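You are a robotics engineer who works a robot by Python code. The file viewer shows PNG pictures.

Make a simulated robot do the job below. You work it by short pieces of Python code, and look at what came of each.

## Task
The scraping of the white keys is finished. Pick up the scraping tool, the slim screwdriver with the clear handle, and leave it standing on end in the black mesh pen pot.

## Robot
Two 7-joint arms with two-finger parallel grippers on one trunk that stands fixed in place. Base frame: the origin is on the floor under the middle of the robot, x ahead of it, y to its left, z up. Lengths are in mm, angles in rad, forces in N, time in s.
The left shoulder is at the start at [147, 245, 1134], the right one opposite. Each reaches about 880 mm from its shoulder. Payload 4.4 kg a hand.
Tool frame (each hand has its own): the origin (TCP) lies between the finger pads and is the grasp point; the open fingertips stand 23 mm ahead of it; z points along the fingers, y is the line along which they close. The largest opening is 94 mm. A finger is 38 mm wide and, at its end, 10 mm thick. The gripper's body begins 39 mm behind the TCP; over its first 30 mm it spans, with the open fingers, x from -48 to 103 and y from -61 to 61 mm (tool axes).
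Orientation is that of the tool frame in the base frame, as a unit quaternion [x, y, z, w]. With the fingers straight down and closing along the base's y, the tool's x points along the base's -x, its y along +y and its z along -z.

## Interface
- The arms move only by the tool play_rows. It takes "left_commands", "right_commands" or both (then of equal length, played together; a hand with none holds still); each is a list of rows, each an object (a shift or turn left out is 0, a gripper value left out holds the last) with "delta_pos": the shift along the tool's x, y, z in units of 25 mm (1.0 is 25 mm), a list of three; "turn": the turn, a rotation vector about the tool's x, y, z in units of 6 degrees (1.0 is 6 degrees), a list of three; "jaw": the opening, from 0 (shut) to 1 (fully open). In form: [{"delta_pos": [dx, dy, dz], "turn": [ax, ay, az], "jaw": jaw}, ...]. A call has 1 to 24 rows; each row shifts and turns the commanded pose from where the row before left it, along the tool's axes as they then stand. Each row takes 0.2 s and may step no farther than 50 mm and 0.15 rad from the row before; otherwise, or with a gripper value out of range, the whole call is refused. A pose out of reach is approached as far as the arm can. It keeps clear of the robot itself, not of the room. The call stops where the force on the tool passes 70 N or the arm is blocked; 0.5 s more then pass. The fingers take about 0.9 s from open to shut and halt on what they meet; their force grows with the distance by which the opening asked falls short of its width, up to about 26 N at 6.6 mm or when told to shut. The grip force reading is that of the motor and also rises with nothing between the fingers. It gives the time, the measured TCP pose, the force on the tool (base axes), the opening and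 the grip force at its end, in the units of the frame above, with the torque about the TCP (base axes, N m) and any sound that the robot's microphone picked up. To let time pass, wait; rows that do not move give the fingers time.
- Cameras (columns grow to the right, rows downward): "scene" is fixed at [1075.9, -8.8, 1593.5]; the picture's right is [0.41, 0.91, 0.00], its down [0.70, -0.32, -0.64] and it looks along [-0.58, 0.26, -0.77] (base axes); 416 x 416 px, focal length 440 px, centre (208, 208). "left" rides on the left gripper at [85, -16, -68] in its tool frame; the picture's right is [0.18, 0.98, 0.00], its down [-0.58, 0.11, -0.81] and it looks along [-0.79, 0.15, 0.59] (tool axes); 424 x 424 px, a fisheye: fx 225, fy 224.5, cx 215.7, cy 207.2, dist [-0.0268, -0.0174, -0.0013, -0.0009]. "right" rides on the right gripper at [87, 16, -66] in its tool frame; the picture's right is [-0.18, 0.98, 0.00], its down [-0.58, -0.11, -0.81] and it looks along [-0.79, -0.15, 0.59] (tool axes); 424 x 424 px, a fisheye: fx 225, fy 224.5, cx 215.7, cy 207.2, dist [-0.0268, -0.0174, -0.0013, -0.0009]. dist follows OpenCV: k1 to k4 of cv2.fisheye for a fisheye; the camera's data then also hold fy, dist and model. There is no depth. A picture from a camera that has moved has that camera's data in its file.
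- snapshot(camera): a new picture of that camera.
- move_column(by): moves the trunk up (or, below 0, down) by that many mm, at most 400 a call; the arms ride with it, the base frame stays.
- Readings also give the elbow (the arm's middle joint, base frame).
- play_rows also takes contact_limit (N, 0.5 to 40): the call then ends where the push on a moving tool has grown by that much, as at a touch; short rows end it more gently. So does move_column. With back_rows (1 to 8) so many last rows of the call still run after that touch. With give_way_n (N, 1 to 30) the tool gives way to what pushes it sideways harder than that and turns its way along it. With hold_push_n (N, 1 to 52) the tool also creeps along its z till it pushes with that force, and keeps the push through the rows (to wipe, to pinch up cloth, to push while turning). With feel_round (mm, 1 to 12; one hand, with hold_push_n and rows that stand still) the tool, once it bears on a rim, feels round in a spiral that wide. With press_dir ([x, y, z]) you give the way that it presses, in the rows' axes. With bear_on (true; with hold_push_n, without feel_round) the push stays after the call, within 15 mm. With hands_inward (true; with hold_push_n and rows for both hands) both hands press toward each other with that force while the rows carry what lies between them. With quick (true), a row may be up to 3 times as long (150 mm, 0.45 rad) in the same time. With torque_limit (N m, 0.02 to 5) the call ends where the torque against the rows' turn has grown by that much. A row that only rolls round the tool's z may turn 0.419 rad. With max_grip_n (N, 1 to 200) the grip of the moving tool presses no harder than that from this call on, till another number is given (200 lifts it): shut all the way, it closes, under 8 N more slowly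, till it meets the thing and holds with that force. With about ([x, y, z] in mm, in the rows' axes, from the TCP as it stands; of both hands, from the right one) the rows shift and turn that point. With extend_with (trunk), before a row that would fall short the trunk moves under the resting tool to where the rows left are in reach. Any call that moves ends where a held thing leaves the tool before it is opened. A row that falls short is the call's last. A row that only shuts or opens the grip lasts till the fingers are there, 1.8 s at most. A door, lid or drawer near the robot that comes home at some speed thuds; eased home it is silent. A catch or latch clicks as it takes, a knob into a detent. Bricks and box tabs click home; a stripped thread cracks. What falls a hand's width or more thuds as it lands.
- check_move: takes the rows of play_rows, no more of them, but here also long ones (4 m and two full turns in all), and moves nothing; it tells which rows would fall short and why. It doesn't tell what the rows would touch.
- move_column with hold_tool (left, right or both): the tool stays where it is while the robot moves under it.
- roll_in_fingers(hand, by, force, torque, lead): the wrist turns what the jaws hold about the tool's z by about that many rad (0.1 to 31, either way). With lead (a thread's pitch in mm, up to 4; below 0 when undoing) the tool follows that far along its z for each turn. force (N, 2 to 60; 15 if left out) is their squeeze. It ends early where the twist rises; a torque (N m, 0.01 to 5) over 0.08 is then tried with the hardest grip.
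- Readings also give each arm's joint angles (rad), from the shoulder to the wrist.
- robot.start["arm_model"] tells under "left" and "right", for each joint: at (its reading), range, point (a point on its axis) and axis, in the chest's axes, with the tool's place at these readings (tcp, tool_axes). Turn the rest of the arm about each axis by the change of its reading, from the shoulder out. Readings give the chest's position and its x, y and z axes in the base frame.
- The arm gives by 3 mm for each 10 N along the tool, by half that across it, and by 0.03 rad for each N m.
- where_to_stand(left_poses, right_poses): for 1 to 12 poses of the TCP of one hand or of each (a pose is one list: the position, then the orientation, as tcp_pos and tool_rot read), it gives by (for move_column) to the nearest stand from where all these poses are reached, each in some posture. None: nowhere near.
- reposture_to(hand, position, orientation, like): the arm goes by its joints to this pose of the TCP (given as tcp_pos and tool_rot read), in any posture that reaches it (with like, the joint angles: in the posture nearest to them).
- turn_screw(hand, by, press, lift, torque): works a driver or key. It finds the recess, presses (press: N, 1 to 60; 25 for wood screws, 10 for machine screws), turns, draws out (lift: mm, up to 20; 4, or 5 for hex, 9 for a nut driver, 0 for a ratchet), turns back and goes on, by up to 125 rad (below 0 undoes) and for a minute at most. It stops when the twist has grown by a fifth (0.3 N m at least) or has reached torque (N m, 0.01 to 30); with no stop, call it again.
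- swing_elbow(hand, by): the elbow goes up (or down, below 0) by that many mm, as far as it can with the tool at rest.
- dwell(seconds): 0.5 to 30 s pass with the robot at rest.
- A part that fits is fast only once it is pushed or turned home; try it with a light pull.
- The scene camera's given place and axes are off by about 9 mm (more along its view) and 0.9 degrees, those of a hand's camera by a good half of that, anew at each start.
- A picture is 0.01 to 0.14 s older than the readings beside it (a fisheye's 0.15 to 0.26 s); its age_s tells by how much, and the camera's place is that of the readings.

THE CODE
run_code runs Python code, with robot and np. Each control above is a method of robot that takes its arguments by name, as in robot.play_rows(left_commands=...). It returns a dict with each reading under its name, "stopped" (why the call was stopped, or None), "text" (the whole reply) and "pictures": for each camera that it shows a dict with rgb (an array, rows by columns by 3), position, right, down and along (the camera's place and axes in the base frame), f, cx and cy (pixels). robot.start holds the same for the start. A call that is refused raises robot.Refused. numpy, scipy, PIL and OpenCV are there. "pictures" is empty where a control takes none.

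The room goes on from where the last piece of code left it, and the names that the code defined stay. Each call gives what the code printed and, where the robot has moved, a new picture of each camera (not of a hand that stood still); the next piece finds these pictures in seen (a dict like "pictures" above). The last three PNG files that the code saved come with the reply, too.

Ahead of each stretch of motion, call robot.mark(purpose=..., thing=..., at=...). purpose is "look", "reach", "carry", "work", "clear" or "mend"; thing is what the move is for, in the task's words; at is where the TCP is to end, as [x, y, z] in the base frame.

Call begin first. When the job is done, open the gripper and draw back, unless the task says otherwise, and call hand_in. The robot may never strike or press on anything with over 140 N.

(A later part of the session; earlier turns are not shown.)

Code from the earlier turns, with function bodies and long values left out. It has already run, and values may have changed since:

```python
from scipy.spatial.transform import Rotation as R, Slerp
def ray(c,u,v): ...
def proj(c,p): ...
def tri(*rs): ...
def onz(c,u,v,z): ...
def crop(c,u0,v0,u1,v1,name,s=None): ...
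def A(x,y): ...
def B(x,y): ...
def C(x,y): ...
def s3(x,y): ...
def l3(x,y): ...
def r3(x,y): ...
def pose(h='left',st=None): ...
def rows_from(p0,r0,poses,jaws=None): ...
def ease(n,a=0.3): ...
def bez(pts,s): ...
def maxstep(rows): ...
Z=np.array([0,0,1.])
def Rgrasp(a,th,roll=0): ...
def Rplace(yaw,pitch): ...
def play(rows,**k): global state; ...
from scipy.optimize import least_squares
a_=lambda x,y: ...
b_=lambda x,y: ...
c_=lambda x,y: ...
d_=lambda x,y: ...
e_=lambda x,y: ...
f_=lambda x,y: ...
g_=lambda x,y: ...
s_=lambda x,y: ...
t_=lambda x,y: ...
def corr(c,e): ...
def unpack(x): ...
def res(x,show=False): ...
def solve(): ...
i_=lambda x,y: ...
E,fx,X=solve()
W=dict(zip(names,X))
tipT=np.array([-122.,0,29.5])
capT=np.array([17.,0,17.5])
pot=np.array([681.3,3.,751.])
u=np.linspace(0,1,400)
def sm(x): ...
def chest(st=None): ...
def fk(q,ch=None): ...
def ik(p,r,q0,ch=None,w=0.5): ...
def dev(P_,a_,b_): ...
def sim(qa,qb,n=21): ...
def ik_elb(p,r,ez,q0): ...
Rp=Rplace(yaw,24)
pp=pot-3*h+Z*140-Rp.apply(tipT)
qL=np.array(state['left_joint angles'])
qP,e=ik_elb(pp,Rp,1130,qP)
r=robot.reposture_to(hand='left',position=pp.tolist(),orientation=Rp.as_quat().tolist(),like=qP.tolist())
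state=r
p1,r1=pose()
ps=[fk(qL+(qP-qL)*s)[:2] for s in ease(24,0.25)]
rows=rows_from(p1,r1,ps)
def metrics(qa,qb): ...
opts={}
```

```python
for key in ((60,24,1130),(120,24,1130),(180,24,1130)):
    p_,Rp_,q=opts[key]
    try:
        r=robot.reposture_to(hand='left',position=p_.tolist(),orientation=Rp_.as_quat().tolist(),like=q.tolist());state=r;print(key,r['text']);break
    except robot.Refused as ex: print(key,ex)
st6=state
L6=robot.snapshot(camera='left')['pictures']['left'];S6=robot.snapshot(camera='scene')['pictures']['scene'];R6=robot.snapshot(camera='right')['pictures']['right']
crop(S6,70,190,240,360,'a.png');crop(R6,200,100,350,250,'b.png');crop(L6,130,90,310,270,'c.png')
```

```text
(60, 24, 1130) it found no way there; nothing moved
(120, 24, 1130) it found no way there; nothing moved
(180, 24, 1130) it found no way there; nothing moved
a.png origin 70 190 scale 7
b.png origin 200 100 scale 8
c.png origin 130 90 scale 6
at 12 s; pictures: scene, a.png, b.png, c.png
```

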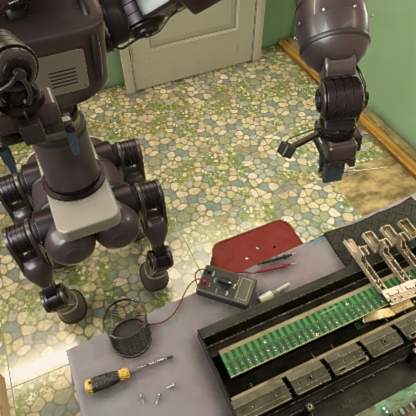

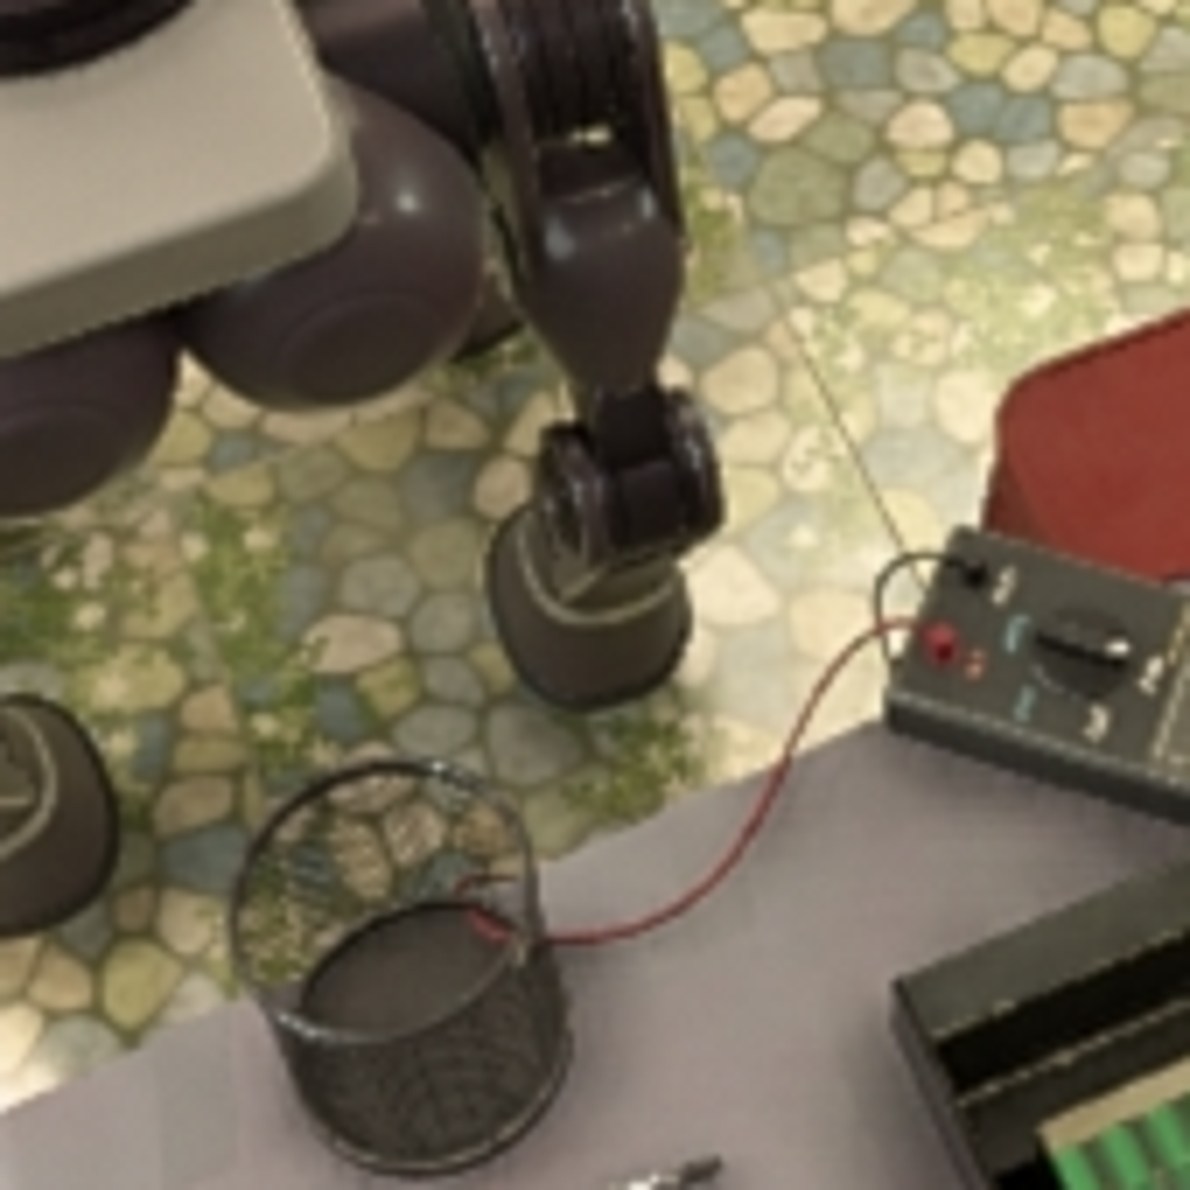

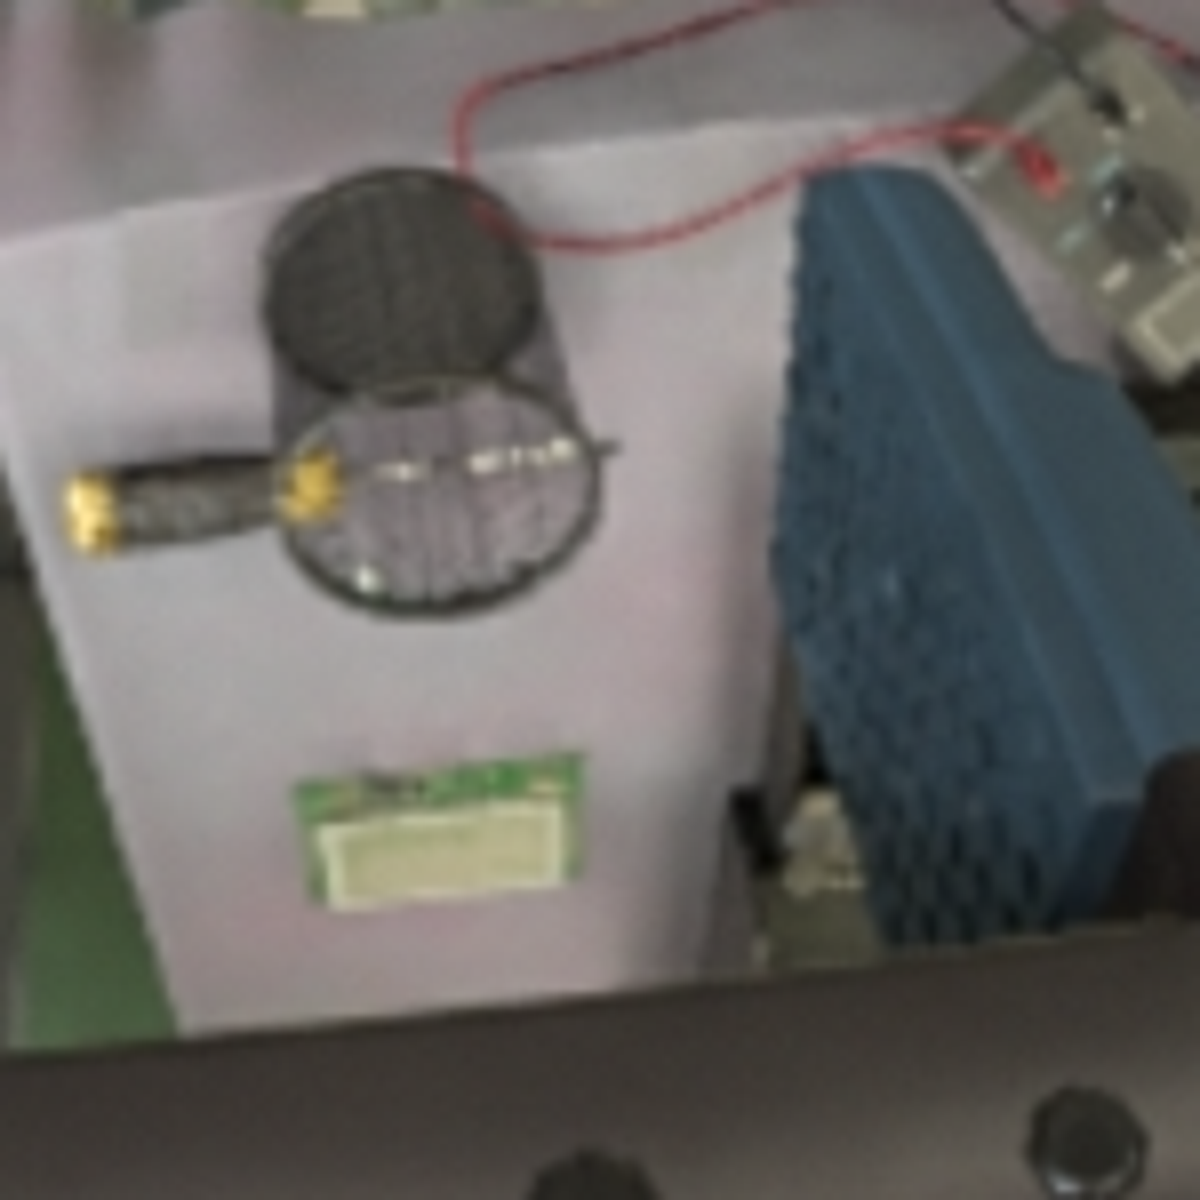

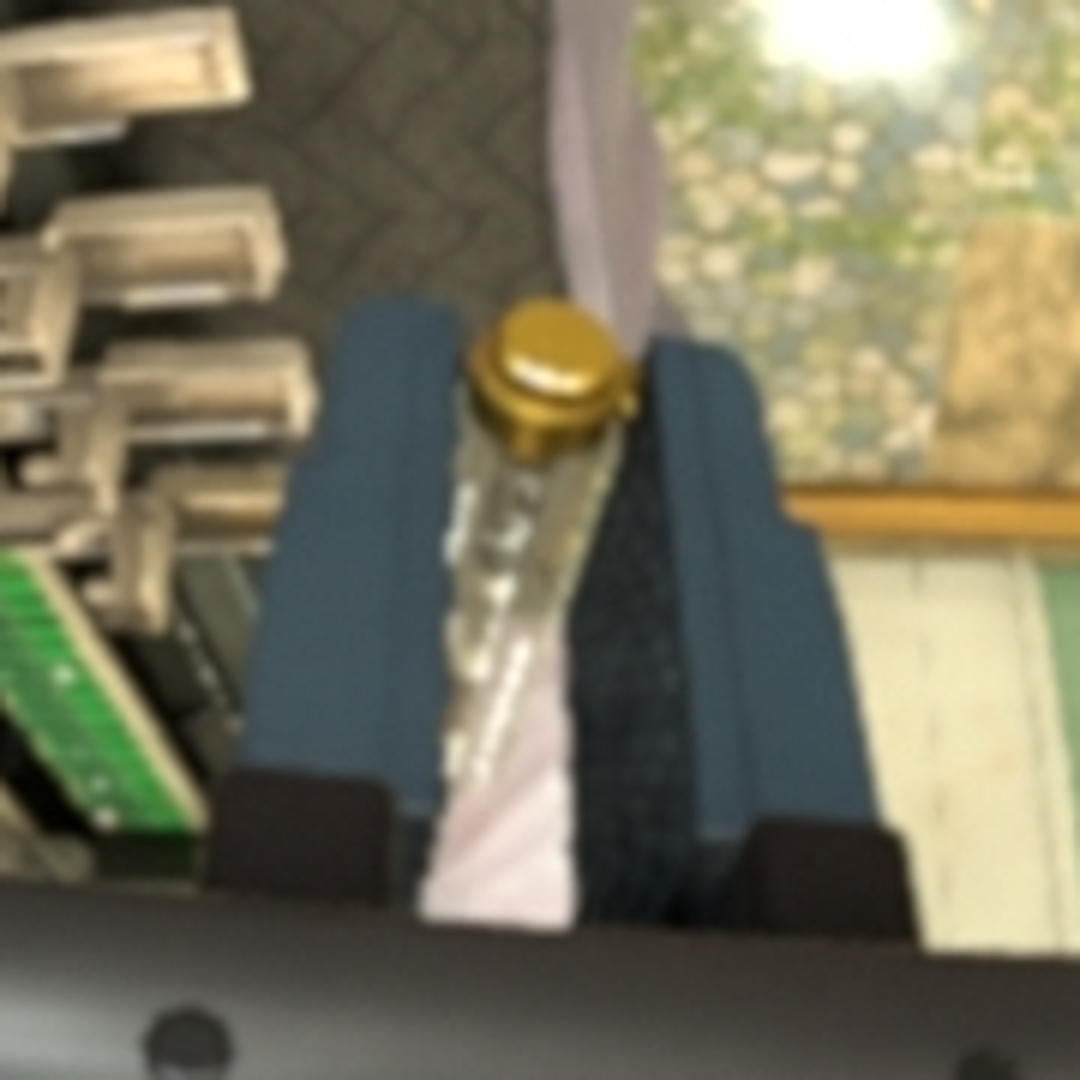

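```python
def metrics2(qa,qb,n=21):
    o=[fk(qa+(qb-qa)*s) for s in np.linspace(0,1,n)]
    sl=Slerp([0,1],R.concatenate([o[0][1],o[-1][1]]))(np.linspace(0,1,n))
    return round(max((sl[i].inv()*o[i][1]).magnitude() for i in range(n)),2)
print('earlier',[metrics2(qL,opts[k][2]) for k in ((60,24,1130),(120,24,1130),(180,24,1130))])
sl=Slerp([0,1],R.concatenate([r1,Rp]))
opts2={}
for f,p_ in ((0.8,[650,200,1050]),(0.6,[630,280,1050]),(0.5,[610,340,1040]),(0.35,[590,400,1030]),(0.2,[570,440,1020])):
    for ez in (1130,1180,1230):
        p_=np.array(p_,float);q,e=ik_elb(p_,sl(f),ez,np.array([1.2,1.4,-.9,1.8,2.3,-.8,1.9]))
        opts2[f,ez]=(p_,sl(f),q)
        print(f,ez,p_,q.round(2).tolist(),round(e,1),metrics(qL,q),metrics2(qL,q))
```

```text
earlier [0.51, 0.46, 0.4]
0.8 1130 [ 650.  200. 1050.] [1.33, 1.38, -0.83, 1.87, 2.23, -0.97, 2.17] 0.0 {'dev': 42, 'pdev': 124, 'sink': 0, 'tipmin': [632.0, 452.0, 903.0], 'tipkey': [625.0, 482.0, 904.0]} 0.37
0.8 1180 [ 650.  200. 1050.] [1.58, 1.46, -1.18, 1.88, 2.4, -0.86, 2.04] 0.0 {'dev': 43, 'pdev': 123, 'sink': 0, 'tipmin': [635.0, 443.0, 899.0], 'tipkey': [628.0, 474.0, 900.0]} 0.37
0.8 1230 [ 650.  200. 1050.] [1.91, 1.49, -1.6, 1.88, 2.6, -0.77, 1.87] 0.0 {'dev': 45, 'pdev': 123, 'sink': 0, 'tipmin': [634.0, 442.0, 889.0], 'tipkey': [627.0, 473.0, 889.0]} 0.37
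0.6 1130 [ 630.  280. 1050.] [1.16, 1.46, -0.59, 1.87, 2.08, -1.25, 2.14] 0.0 {'dev': 50, 'pdev': 100, 'sink': 0, 'tipmin': [616.0, 487.0, 933.0], 'tipkey': [619.0, 475.0, 933.0]} 0.29
0.6 1180 [ 630.  280. 1050.] [1.41, 1.57, -0.94, 1.88, 2.2, -1.12, 2.05] 0.0 {'dev': 51, 'pdev': 102, 'sink': 0, 'tipmin': [619.0, 484.0, 931.0], 'tipkey': [622.0, 472.0, 931.0]} 0.3
0.6 1230 [ 630.  280. 1050.] [1.82, 1.62, -1.46, 1.89, 2.34, -1.01, 1.94] 0.0 {'dev': 56, 'pdev': 108, 'sink': 0, 'tipmin': [619.0, 489.0, 921.0], 'tipkey': [622.0, 476.0, 921.0]} 0.31
0.5 1130 [ 610.  340. 1040.] [0.96, 1.52, -0.4, 1.88, 2.02, -1.37, 2.04] 0.0 {'dev': 53, 'pdev': 81, 'sink': 0, 'tipmin': [608.0, 501.0, 945.0], 'tipkey': [616.0, 472.0, 947.0]} 0.23
0.5 1180 [ 610.  340. 1040.] [1.19, 1.65, -0.73, 1.89, 2.13, -1.23, 1.97] 0.0 {'dev': 55, 'pdev': 83, 'sink': 0, 'tipmin': [610.0, 501.0, 945.0], 'tipkey': [617.0, 471.0, 946.0]} 0.23
0.5 1230 [ 610.  340. 1040.] [1.71, 1.72, -1.37, 1.9, 2.25, -1.11, 1.87] 0.0 {'dev': 63, 'pdev': 96, 'sink': 0, 'tipmin': [606.0, 518.0, 936.0], 'tipkey': [616.0, 478.0, 940.0]} 0.26
0.35 1130 [ 590.  400. 1030.] [0.74, 1.56, -0.18, 1.88, 1.89, -1.5, 1.94] 0.0 {'dev': 57, 'pdev': 64, 'sink': 0, 'tipmin': [641.0, 596.0, 952.0], 'tipkey': [613.0, 502.0, 961.0]} 0.17
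0.35 1180 [ 590.  400. 1030.] [0.89, 1.7, -0.44, 1.89, 2.0, -1.35, 1.89] 0.0 {'dev': 57, 'pdev': 64, 'sink': 0, 'tipmin': [641.0, 596.0, 952.0], 'tipkey': [613.0, 502.0, 961.0]} 0.17
0.35 1230 [ 590.  400. 1030.] [1.5, 1.81, -1.17, 1.92, 2.09, -1.21, 1.81] 0.0 {'dev': 71, 'pdev': 81, 'sink': 0, 'tipmin': [641.0, 596.0, 952.0], 'tipkey': [613.0, 502.0, 961.0]} 0.2
0.2 1130 [ 570.  440. 1020.] [0.55, 1.58, -0.0, 1.92, 1.73, -1.57, 1.87] 0.0 {'dev': 51, 'pdev': 51, 'sink': 0, 'tipmin': [641.0, 596.0, 952.0], 'tipkey': [599.0, 552.0, 972.0]} 0.11
0.2 1180 [ 570.  440. 1020.] [0.59, 1.72, -0.15, 1.93, 1.83, -1.42, 1.84] 0.0 {'dev': 46, 'pdev': 46, 'sink': 0, 'tipmin': [641.0, 596.0, 952.0], 'tipkey': [599.0, 552.0, 972.0]} 0.1
0.2 1230 [ 570.  440. 1020.] [1.04, 1.86, -0.72, 1.95, 1.93, -1.27, 1.79] 0.0 {'dev': 58, 'pdev': 58, 'sink': 0, 'tipmin': [641.0, 596.0, 952.0], 'tipkey': [599.0, 552.0, 972.0]} 0.13
at 12 s; pictures: none, as the robot has not moved
```

```python
for key in ((0.8,1130),(0.6,1130),(0.5,1130),(0.35,1130),(0.2,1130)):
    p_,Rp_,q=opts2[key]
    try:
        r=robot.reposture_to(hand='left',position=p_.tolist(),orientation=Rp_.as_quat().tolist(),like=q.tolist());state=r;print(key,r['text']);break
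    except robot.Refused as ex: print(key,ex)
```

```text
(0.8, 1130) it found no way there; nothing moved
(0.6, 1130) it found no way there; nothing moved
(0.5, 1130) it found no way there; nothing moved
(0.35, 1130) it found no way there; nothing moved
(0.2, 1130) clock: 15.5
left_tcp_pos: [570.1, 439.5, 1019.6]
left_tool_rot: [-0.625, 0.775, -0.088, -0.031]
left_force: [-0.4, 0.2, 0.2]
left_ft_torque: [0.0, -0.01, -0.01]
left_opening: 15.0
left_grasp_force: 25.6
left_joint angles: [0.555, 1.581, -0.035, 1.922, 1.73, -1.553, 1.874]
left_elbow: [243.1, 606.0, 1137.5]
right_tcp_pos: [458.1, -34.8, 1101.8]
right_tool_rot: [0.0, 1.0, 0.0, 0.0]
right_force: [0.2, 0.2, -0.5]
right_ft_torque: [0.02, -0.04, 0.01]
right_opening: 94.2
right_grasp_force: 0.1
right_joint angles: [1.81, 0.812, -0.913, 2.253, 1.803, -1.827, 1.868]
right_elbow: [526.5, -359.8, 1163.8]
trunk travel left (down, up): [-148.0, 240.0]
chest position: [124.7, -0.0, 1143.8]
chest axes: [[0.9321, 0.0, -0.3621], [0.0, 1.0, 0.0001], [0.3621, -0.0001, 0.9321]]
at 16 s; pictures: scene, left
```

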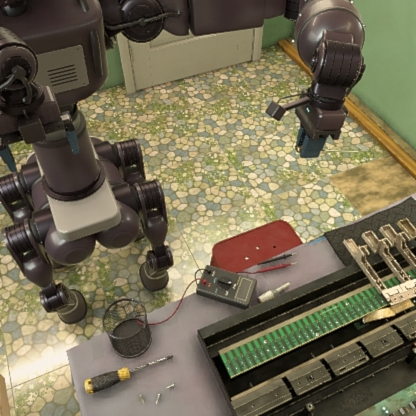

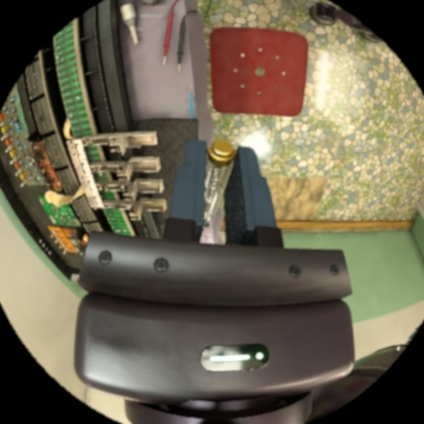

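```python
p1,r1=pose()
def carry(yaw,n=16,tz=866):
    h=np.array([np.cos(np.radians(yaw)),np.sin(np.radians(yaw)),0]);Rp=Rplace(yaw,24)
    pp=pot-3*h+Z*(tz-751)-Rp.apply(tipT)
    ctrl=[p1,[620,280,1035],[680,60,1045],pp]
    pts=np.array([bez(ctrl,s) for s in u]);arc=np.r_[0,np.cumsum(np.linalg.norm(np.diff(pts,axis=0),axis=1))]
    sl=Slerp([0,1],R.concatenate([r1,Rp]))
    return [(bez(ctrl,np.interp(s*arc[-1],arc,u)),sl(min(1,s))) for s in ease(n,0.35)],pp,Rp
for yaw in (-70,-85,-95):
    ps,pp,Rp=carry(yaw)
    rows=rows_from(p1,r1,ps+[(pp-Z*20*k,Rp) for k in range(1,7)]+[(pp-Z*100-Rp.apply([0,0,50]),Rp),(pp-Rp.apply([0,0,120]),Rp)])
    print(yaw,maxstep(rows[:16]),robot.check_move(left_commands=rows)['text'])
    q=np.array(state['left_joint angles'])
    for p,rr in ps+[(pp-Z*40*k,Rp) for k in range(1,4)]:q,e=ik(p,rr,q)
    print(q.round(2).tolist(),e)
ps,pp,Rp=carry(-85)
print([(p+q.apply(tipT)).round().tolist() for p,q in ps])
```

```text
-70 (np.float64(39.94793384691593), np.float64(0.09245594680166043)) every row is in reach
[0.94, 0.52, -0.57, 1.67, 1.24, -0.78, 2.6] 0.0002697630554323731
-85 (np.float64(39.958283165507794), np.float64(0.08546407631143185)) every row is in reach
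[0.98, 0.5, -0.53, 1.56, 1.55, -0.97, 2.25] 0.0002122491918614978
-95 (np.float64(39.9121887574189), np.float64(0.08344199342405968)) every row is in reach
[1.03, 0.48, -0.53, 1.47, 1.68, -1.12, 2.07] 0.00018166879969731193
[[600.0, 546.0, 970.0], [603.0, 529.0, 968.0], [609.0, 502.0, 964.0], [616.0, 466.0, 959.0], [624.0, 424.0, 953.0], [633.0, 380.0, 947.0], [641.0, 334.0, 941.0], [648.0, 288.0, 934.0], [656.0, 241.0, 927.0], [663.0, 194.0, 919.0], [669.0, 146.0, 910.0], [675.0, 100.0, 900.0], [679.0, 61.0, 889.0], [681.0, 30.0, 878.0], [681.0, 12.0, 869.0], [681.0, 6.0, 866.0]]
at 16 s; pictures: scene
```

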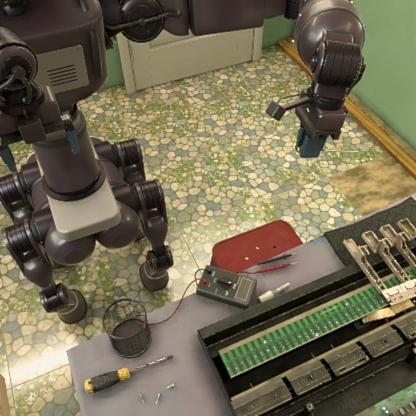

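```python
yaw=-85;h=np.array([np.cos(np.radians(yaw)),np.sin(np.radians(yaw)),0])
ps,pp,Rp=carry(-85,16,862)
r=play(rows_from(p1,r1,ps))
st6=state
L6=robot.snapshot(camera='left')['pictures']['left'];S6=robot.snapshot(camera='scene')['pictures']['scene'];R6=robot.snapshot(camera='right')['pictures']['right']
crop(S6,50,220,200,370,'a.png');crop(R6,200,100,350,250,'b.png');crop(L6,130,90,310,270,'c.png')
p6,r6=pose()
for c,t,o,s in ((S6,'s',(50,220),8),(R6,'r',(200,100),8),(L6,'l',(130,90),6)):
    cc=corr(c,E[t]);print(t,'tip',(proj(cc,p6+r6.apply(tipT))-o)*s,'cap',(proj(cc,p6+r6.apply(capT))-o)*s,'pott',(proj(cc,W['pott'])-o)*s)
```

```text
clock: 19.2
left_tcp_pos: [681.1, -17.0, 986.1]
left_tool_rot: [0.618, -0.568, 0.399, 0.369]
left_force: [0.7, -0.2, 0.2]
left_ft_torque: [-0.02, 0.02, 0.01]
left_opening: 15.0
left_grasp_force: 26.4
left_joint angles: [1.131, 0.576, -0.489, 1.716, 1.541, -1.047, 2.519]
left_elbow: [449.9, 364.3, 920.0]
right_tcp_pos: [458.5, -34.7, 1101.8]
right_tool_rot: [0.0, 1.0, 0.0, 0.0]
right_force: [-0.1, -0.4, 0.0]
right_ft_torque: [0.02, 0.0, 0.02]
right_opening: 94.2
right_grasp_force: 0.1
right_joint angles: [1.826, 0.812, -0.904, 2.257, 1.815, -1.834, 1.878]
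right_elbow: [528.5, -360.2, 1165.4]
left joints allow a turn about the tool's z of: [5.411, -0.524]
trunk travel left (down, up): [-148.0, 240.0]
chest position: [127.2, -0.5, 1139.9]
chest axes: [[0.9279, 0.0, -0.3729], [0.0001, 1.0, 0.0], [0.3729, 0.0, 0.9279]]
a.png origin 50 220 scale 8
b.png origin 200 100 scale 8
c.png origin 130 90 scale 6
s tip [594.9 729.7] cap [272.8 527.6] pott [600.1 792.2]
r tip [461.1 541.6] cap [ 308.9 1051.5] pott [435.4 482.7]
l tip [392.3 960.1] cap [563.9 368.6] pott [372.  942.4]
at 19 s; pictures: scene, left, a.png, b.png, c.png
```

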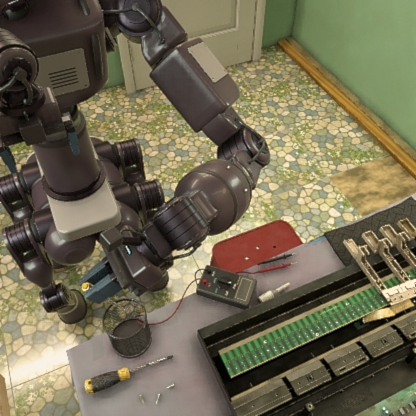

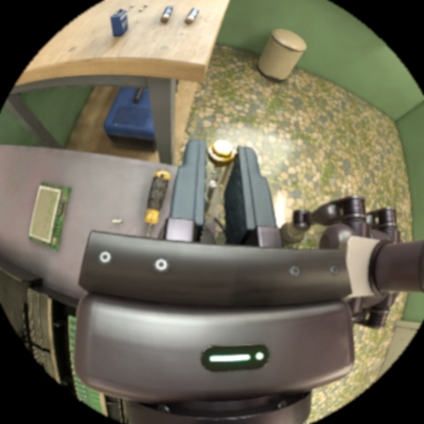

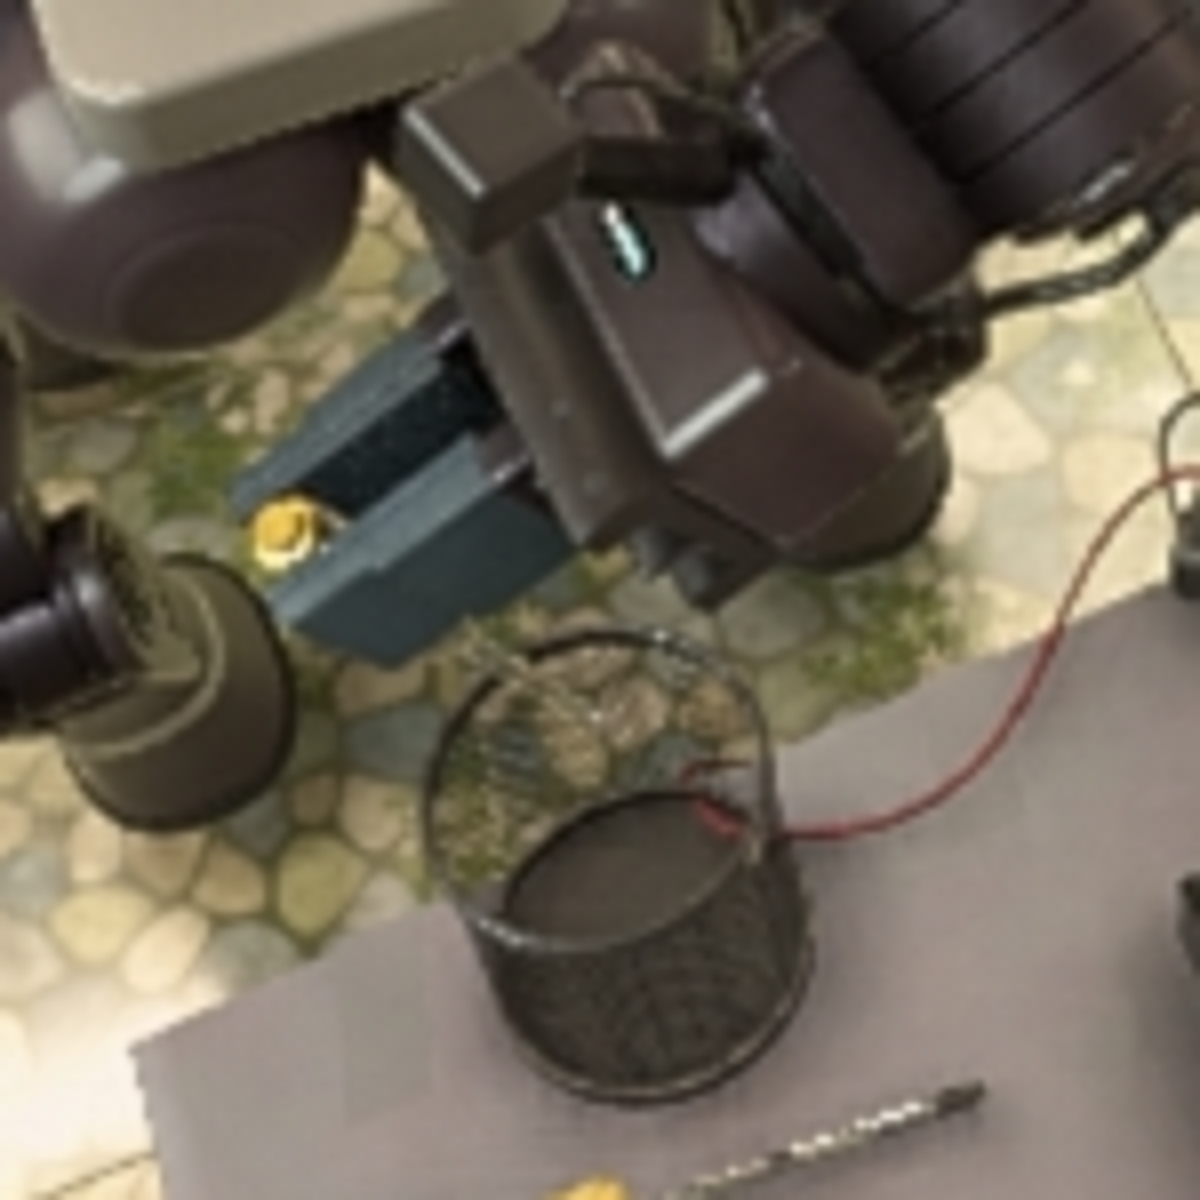

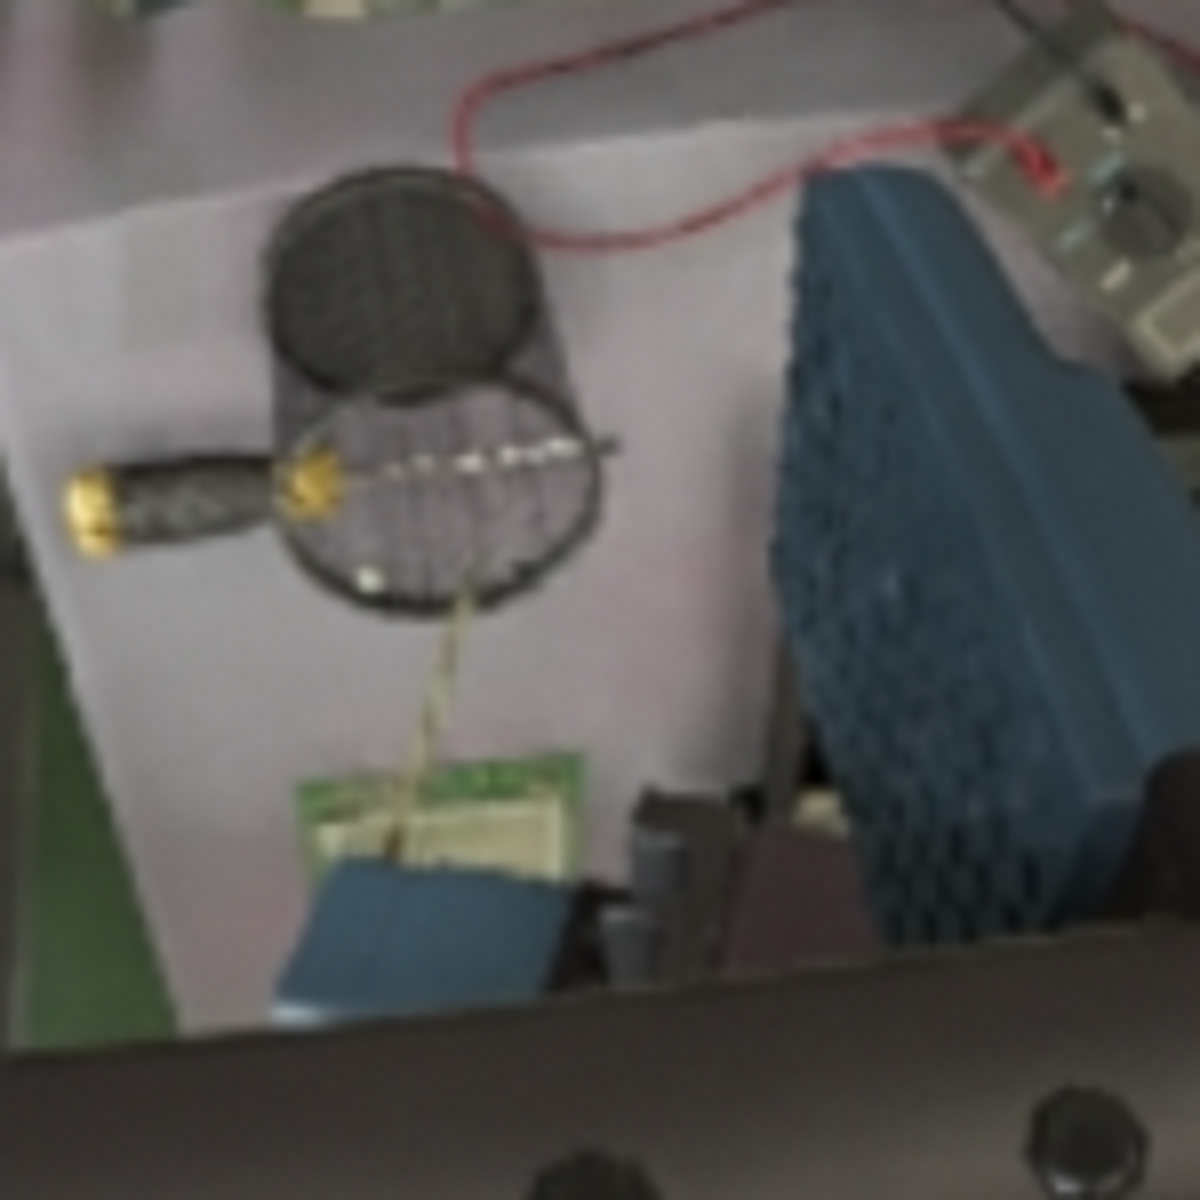

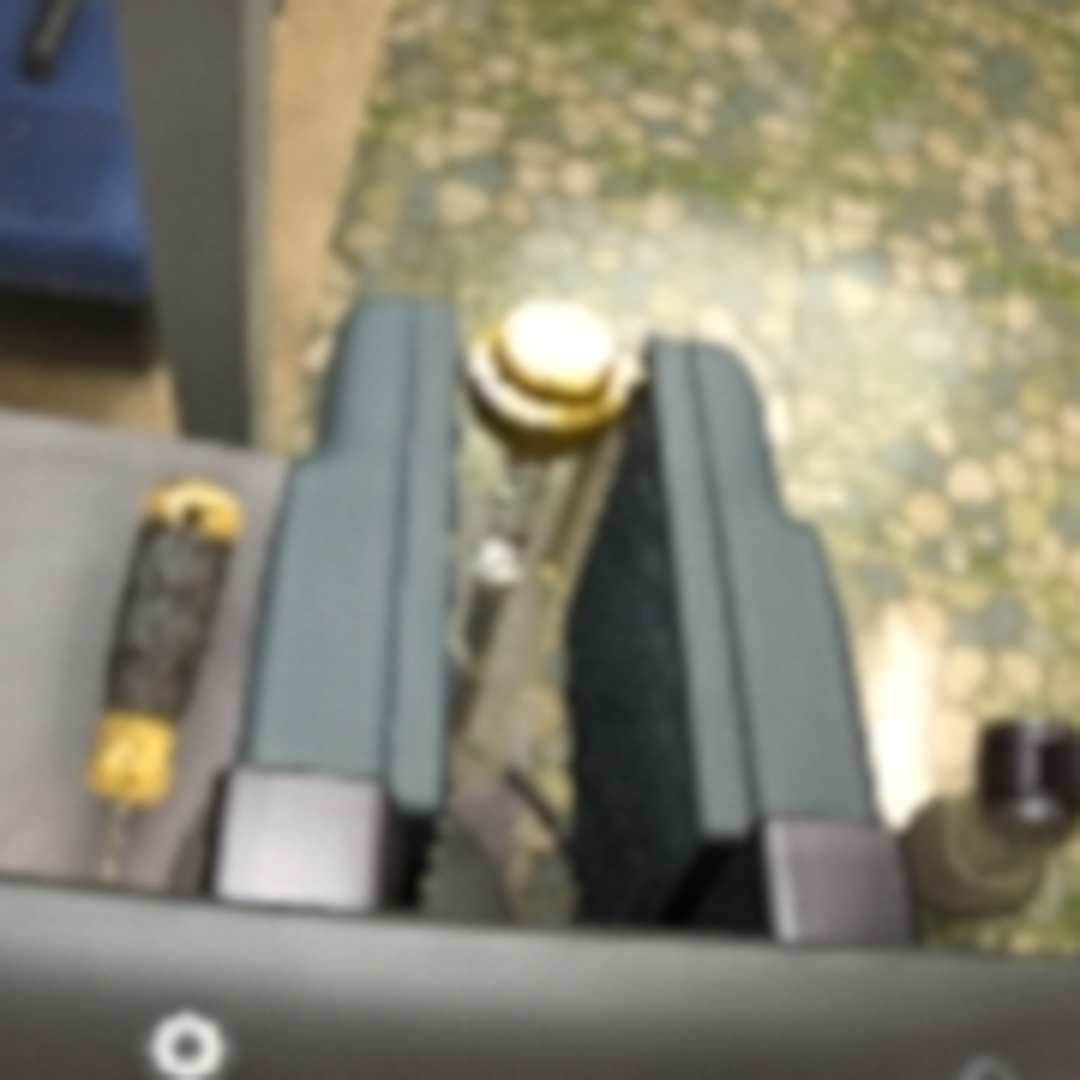

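```python
cS6=corr(S6,E['s']);cR6=corr(R6,E['r']);cL6=corr(L6,E['l'])
def avg(cam,n=8):
    return np.mean([robot.snapshot(camera=cam)['pictures'][cam]['rgb'].astype(float) for _ in range(n)],axis=0).astype(np.uint8)
S6['rgb']=avg('scene');R6['rgb']=avg('right')
crop(S6,95,285,160,350,'a.png',18);crop(R6,222,138,297,213,'b.png',16)
```

```text
a.png origin 95 285 scale 18
b.png origin 222 138 scale 16
at 19 s; pictures: a.png, b.png
```

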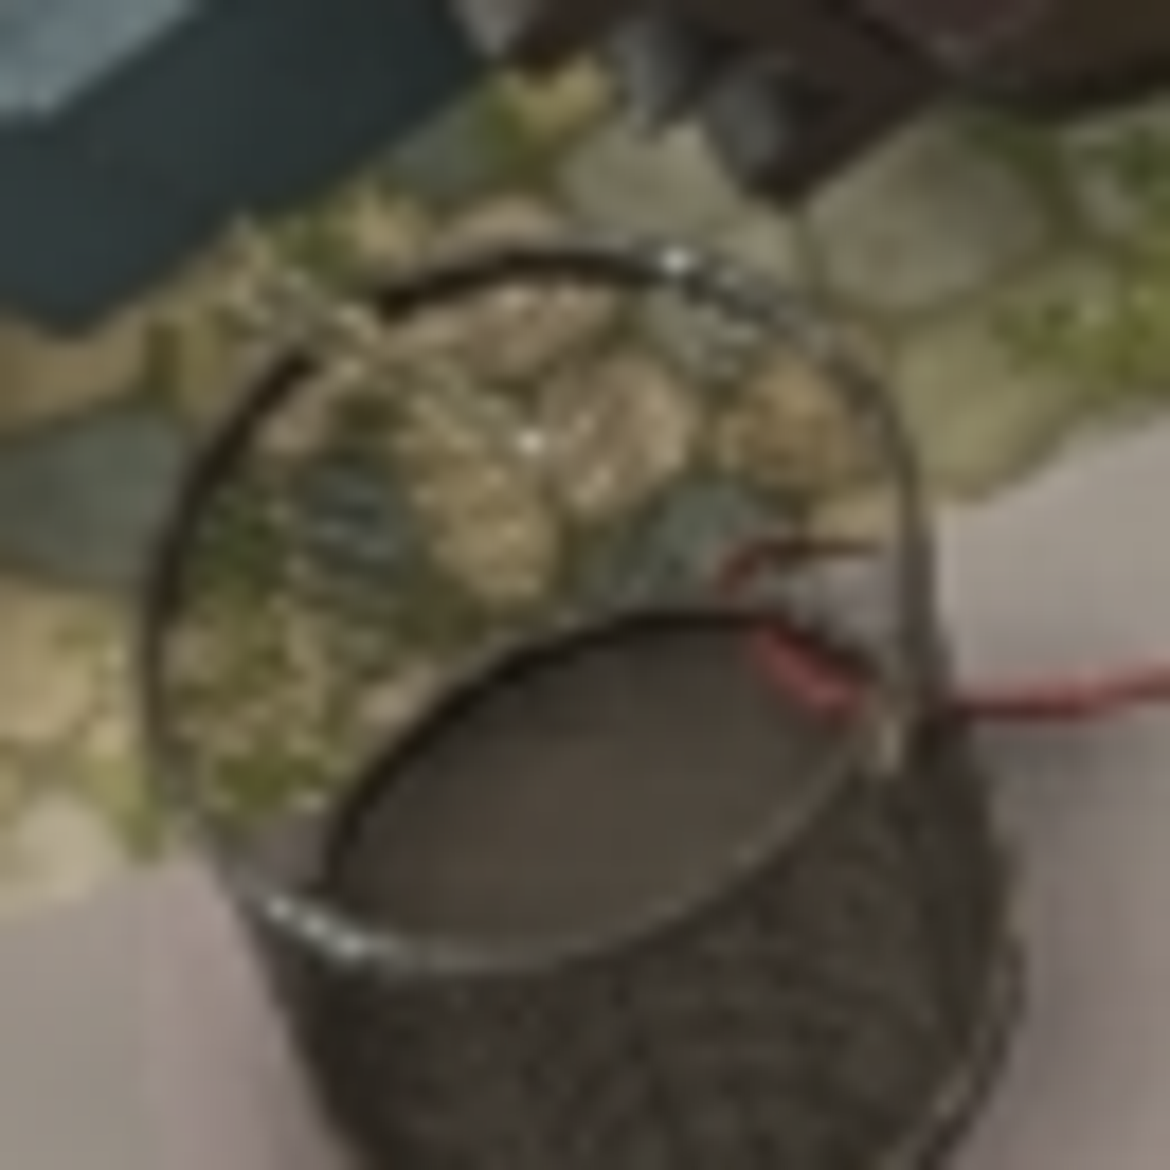

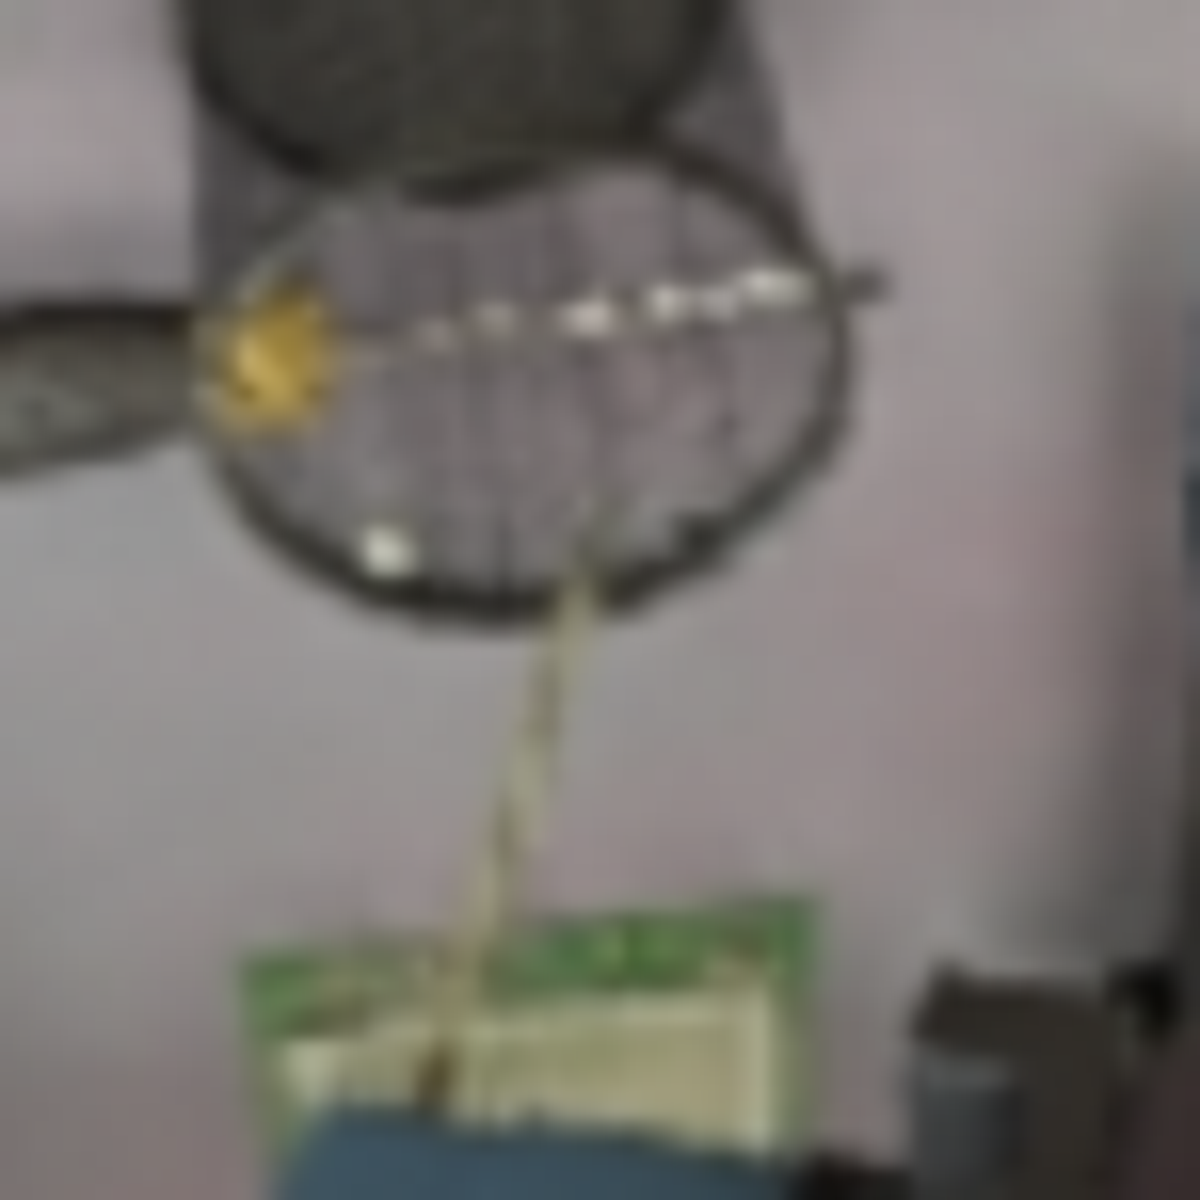

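```python
j_=lambda x,y:(95+x/18,285+y/18)
k_=lambda x,y:(222+x/16,138+y/16)
tip6=tri(ray(cS6,*j_(540,450)),ray(cR6,*k_(605,505)));print('tip',tip6,'pred',p6+r6.apply(tipT))
rimS=[(155,640),(205,470),(400,300),(560,265),(680,265),(850,360),(915,500),(890,720),(740,860),(500,960),(345,945),(280,910)]
rimR=[(840,370),(780,200),(620,145),(300,235),(205,400),(270,530),(480,612),(700,555),(805,465)]
def fr(x):
    return [np.linalg.norm(onz(c,*f(*uv),x[2])[:2]-x[:2])-x[3] for c,f,l in ((cS6,j_,rimS),(cR6,k_,rimR)) for uv in l]
s=least_squares(fr,[681,3,839,40]);print('rim',s.x,s.fun)
rim=s.x
print('brown',onz(cR6,*k_(440,1075),(p6+r6.apply([-30,0,20]))[2]),p6+r6.apply([-30,0,20]))
box=tri(ray(cS6,*j_(690,100)),ray(cR6,*k_(1010,1065)));print(box)
for n,v in dict(box=[-48,17,-39],box2=[-48,-17,-39],fing=[-19,12,23]).items():
    p=p6+r6.apply(v);print(n,p,(proj(cR6,p)-[222,138])*16,(proj(cS6,p)-[95,285])*18)
```

```text
tip (array([679.6,   8.5, 867.7]), [0.9, 0.9]) pred [678.9   5.9 862.7]
rim [682.1   3.  843.   39.3] [-0.2 -0.  -0.6 -1.4 -0.2  0.3 -0.2  0.2 -2.5 -0.5  0.8  0.8  0.3  2.2
  0.2 -0.8  0.7  0.2  0.7 -0.2  0.3]
brown [676.7 -18.4 950.5] [681.5 -23.  950.5]
(array([692.6,  36.7, 945.9]), [6.8, 6.8])
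box [659.5  36.6 958.3] [985.3 972.6] [ 626.9 -286.7]
box2 [693.4  39.4 958.2] [ 992.9 1165.2] [769.   -8.3]
fing [670.2 -31.2 959.4] [ 317.9 1121.3] [-51.5  61.6]
at 19 s; pictures: none, as the robot has not moved
```

```python
p0,r0=pose()
tg=p0+np.array([2.0,0,0])+2.5*h-Z*98
ps=[(p0+(tg-p0)*s,r0) for s in ease(9,0.4)]
robot.mark(purpose='carry',thing='slim screwdriver with the clear handle, into the black mesh pen pot',at=(tg-Z*15).tolist())
r=play(rows_from(p0,r0,ps))
S7=robot.snapshot(camera='scene')['pictures']['scene'];R7=robot.snapshot(camera='right')['pictures']['right'];L7=robot.snapshot(camera='left')['pictures']['left']
crop(S7,70,260,190,380,'a.png');crop(R7,205,105,315,215,'b.png');crop(L7,130,90,310,270,'c.png')
```

```text
clock: 21.4
left_tcp_pos: [682.3, -19.5, 888.0]
left_tool_rot: [0.617, -0.568, 0.399, 0.37]
left_force: [-0.2, 0.2, -0.8]
left_ft_torque: [-0.01, 0.02, -0.02]
left_opening: 15.0
left_grasp_force: 26.1
left_joint angles: [1.018, 0.511, -0.527, 1.597, 1.536, -0.984, 2.307]
left_elbow: [417.4, 351.4, 878.9]
right_tcp_pos: [458.5, -34.6, 1101.8]
right_tool_rot: [0.0, 1.0, 0.0, 0.0]
right_force: [-0.8, -0.1, 0.0]
right_ft_torque: [0.0, -0.04, 0.05]
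right_opening: 94.2
right_grasp_force: 0.1
right_joint angles: [1.827, 0.812, -0.904, 2.257, 1.815, -1.834, 1.878]
right_elbow: [528.5, -360.2, 1165.4]
left joints allow a turn about the tool's z of: [5.236, -0.698]
trunk travel left (down, up): [-148.0, 240.0]
chest position: [127.1, -0.5, 1139.9]
chest axes: [[0.9279, 0.0, -0.3728], [0.0, 1.0, 0.0], [0.3728, 0.0, 0.9279]]
a.png origin 70 260 scale 10
b.png origin 205 105 scale 10
c.png origin 130 90 scale 6
at 21 s; pictures: scene, left, a.png, b.png, c.png
```

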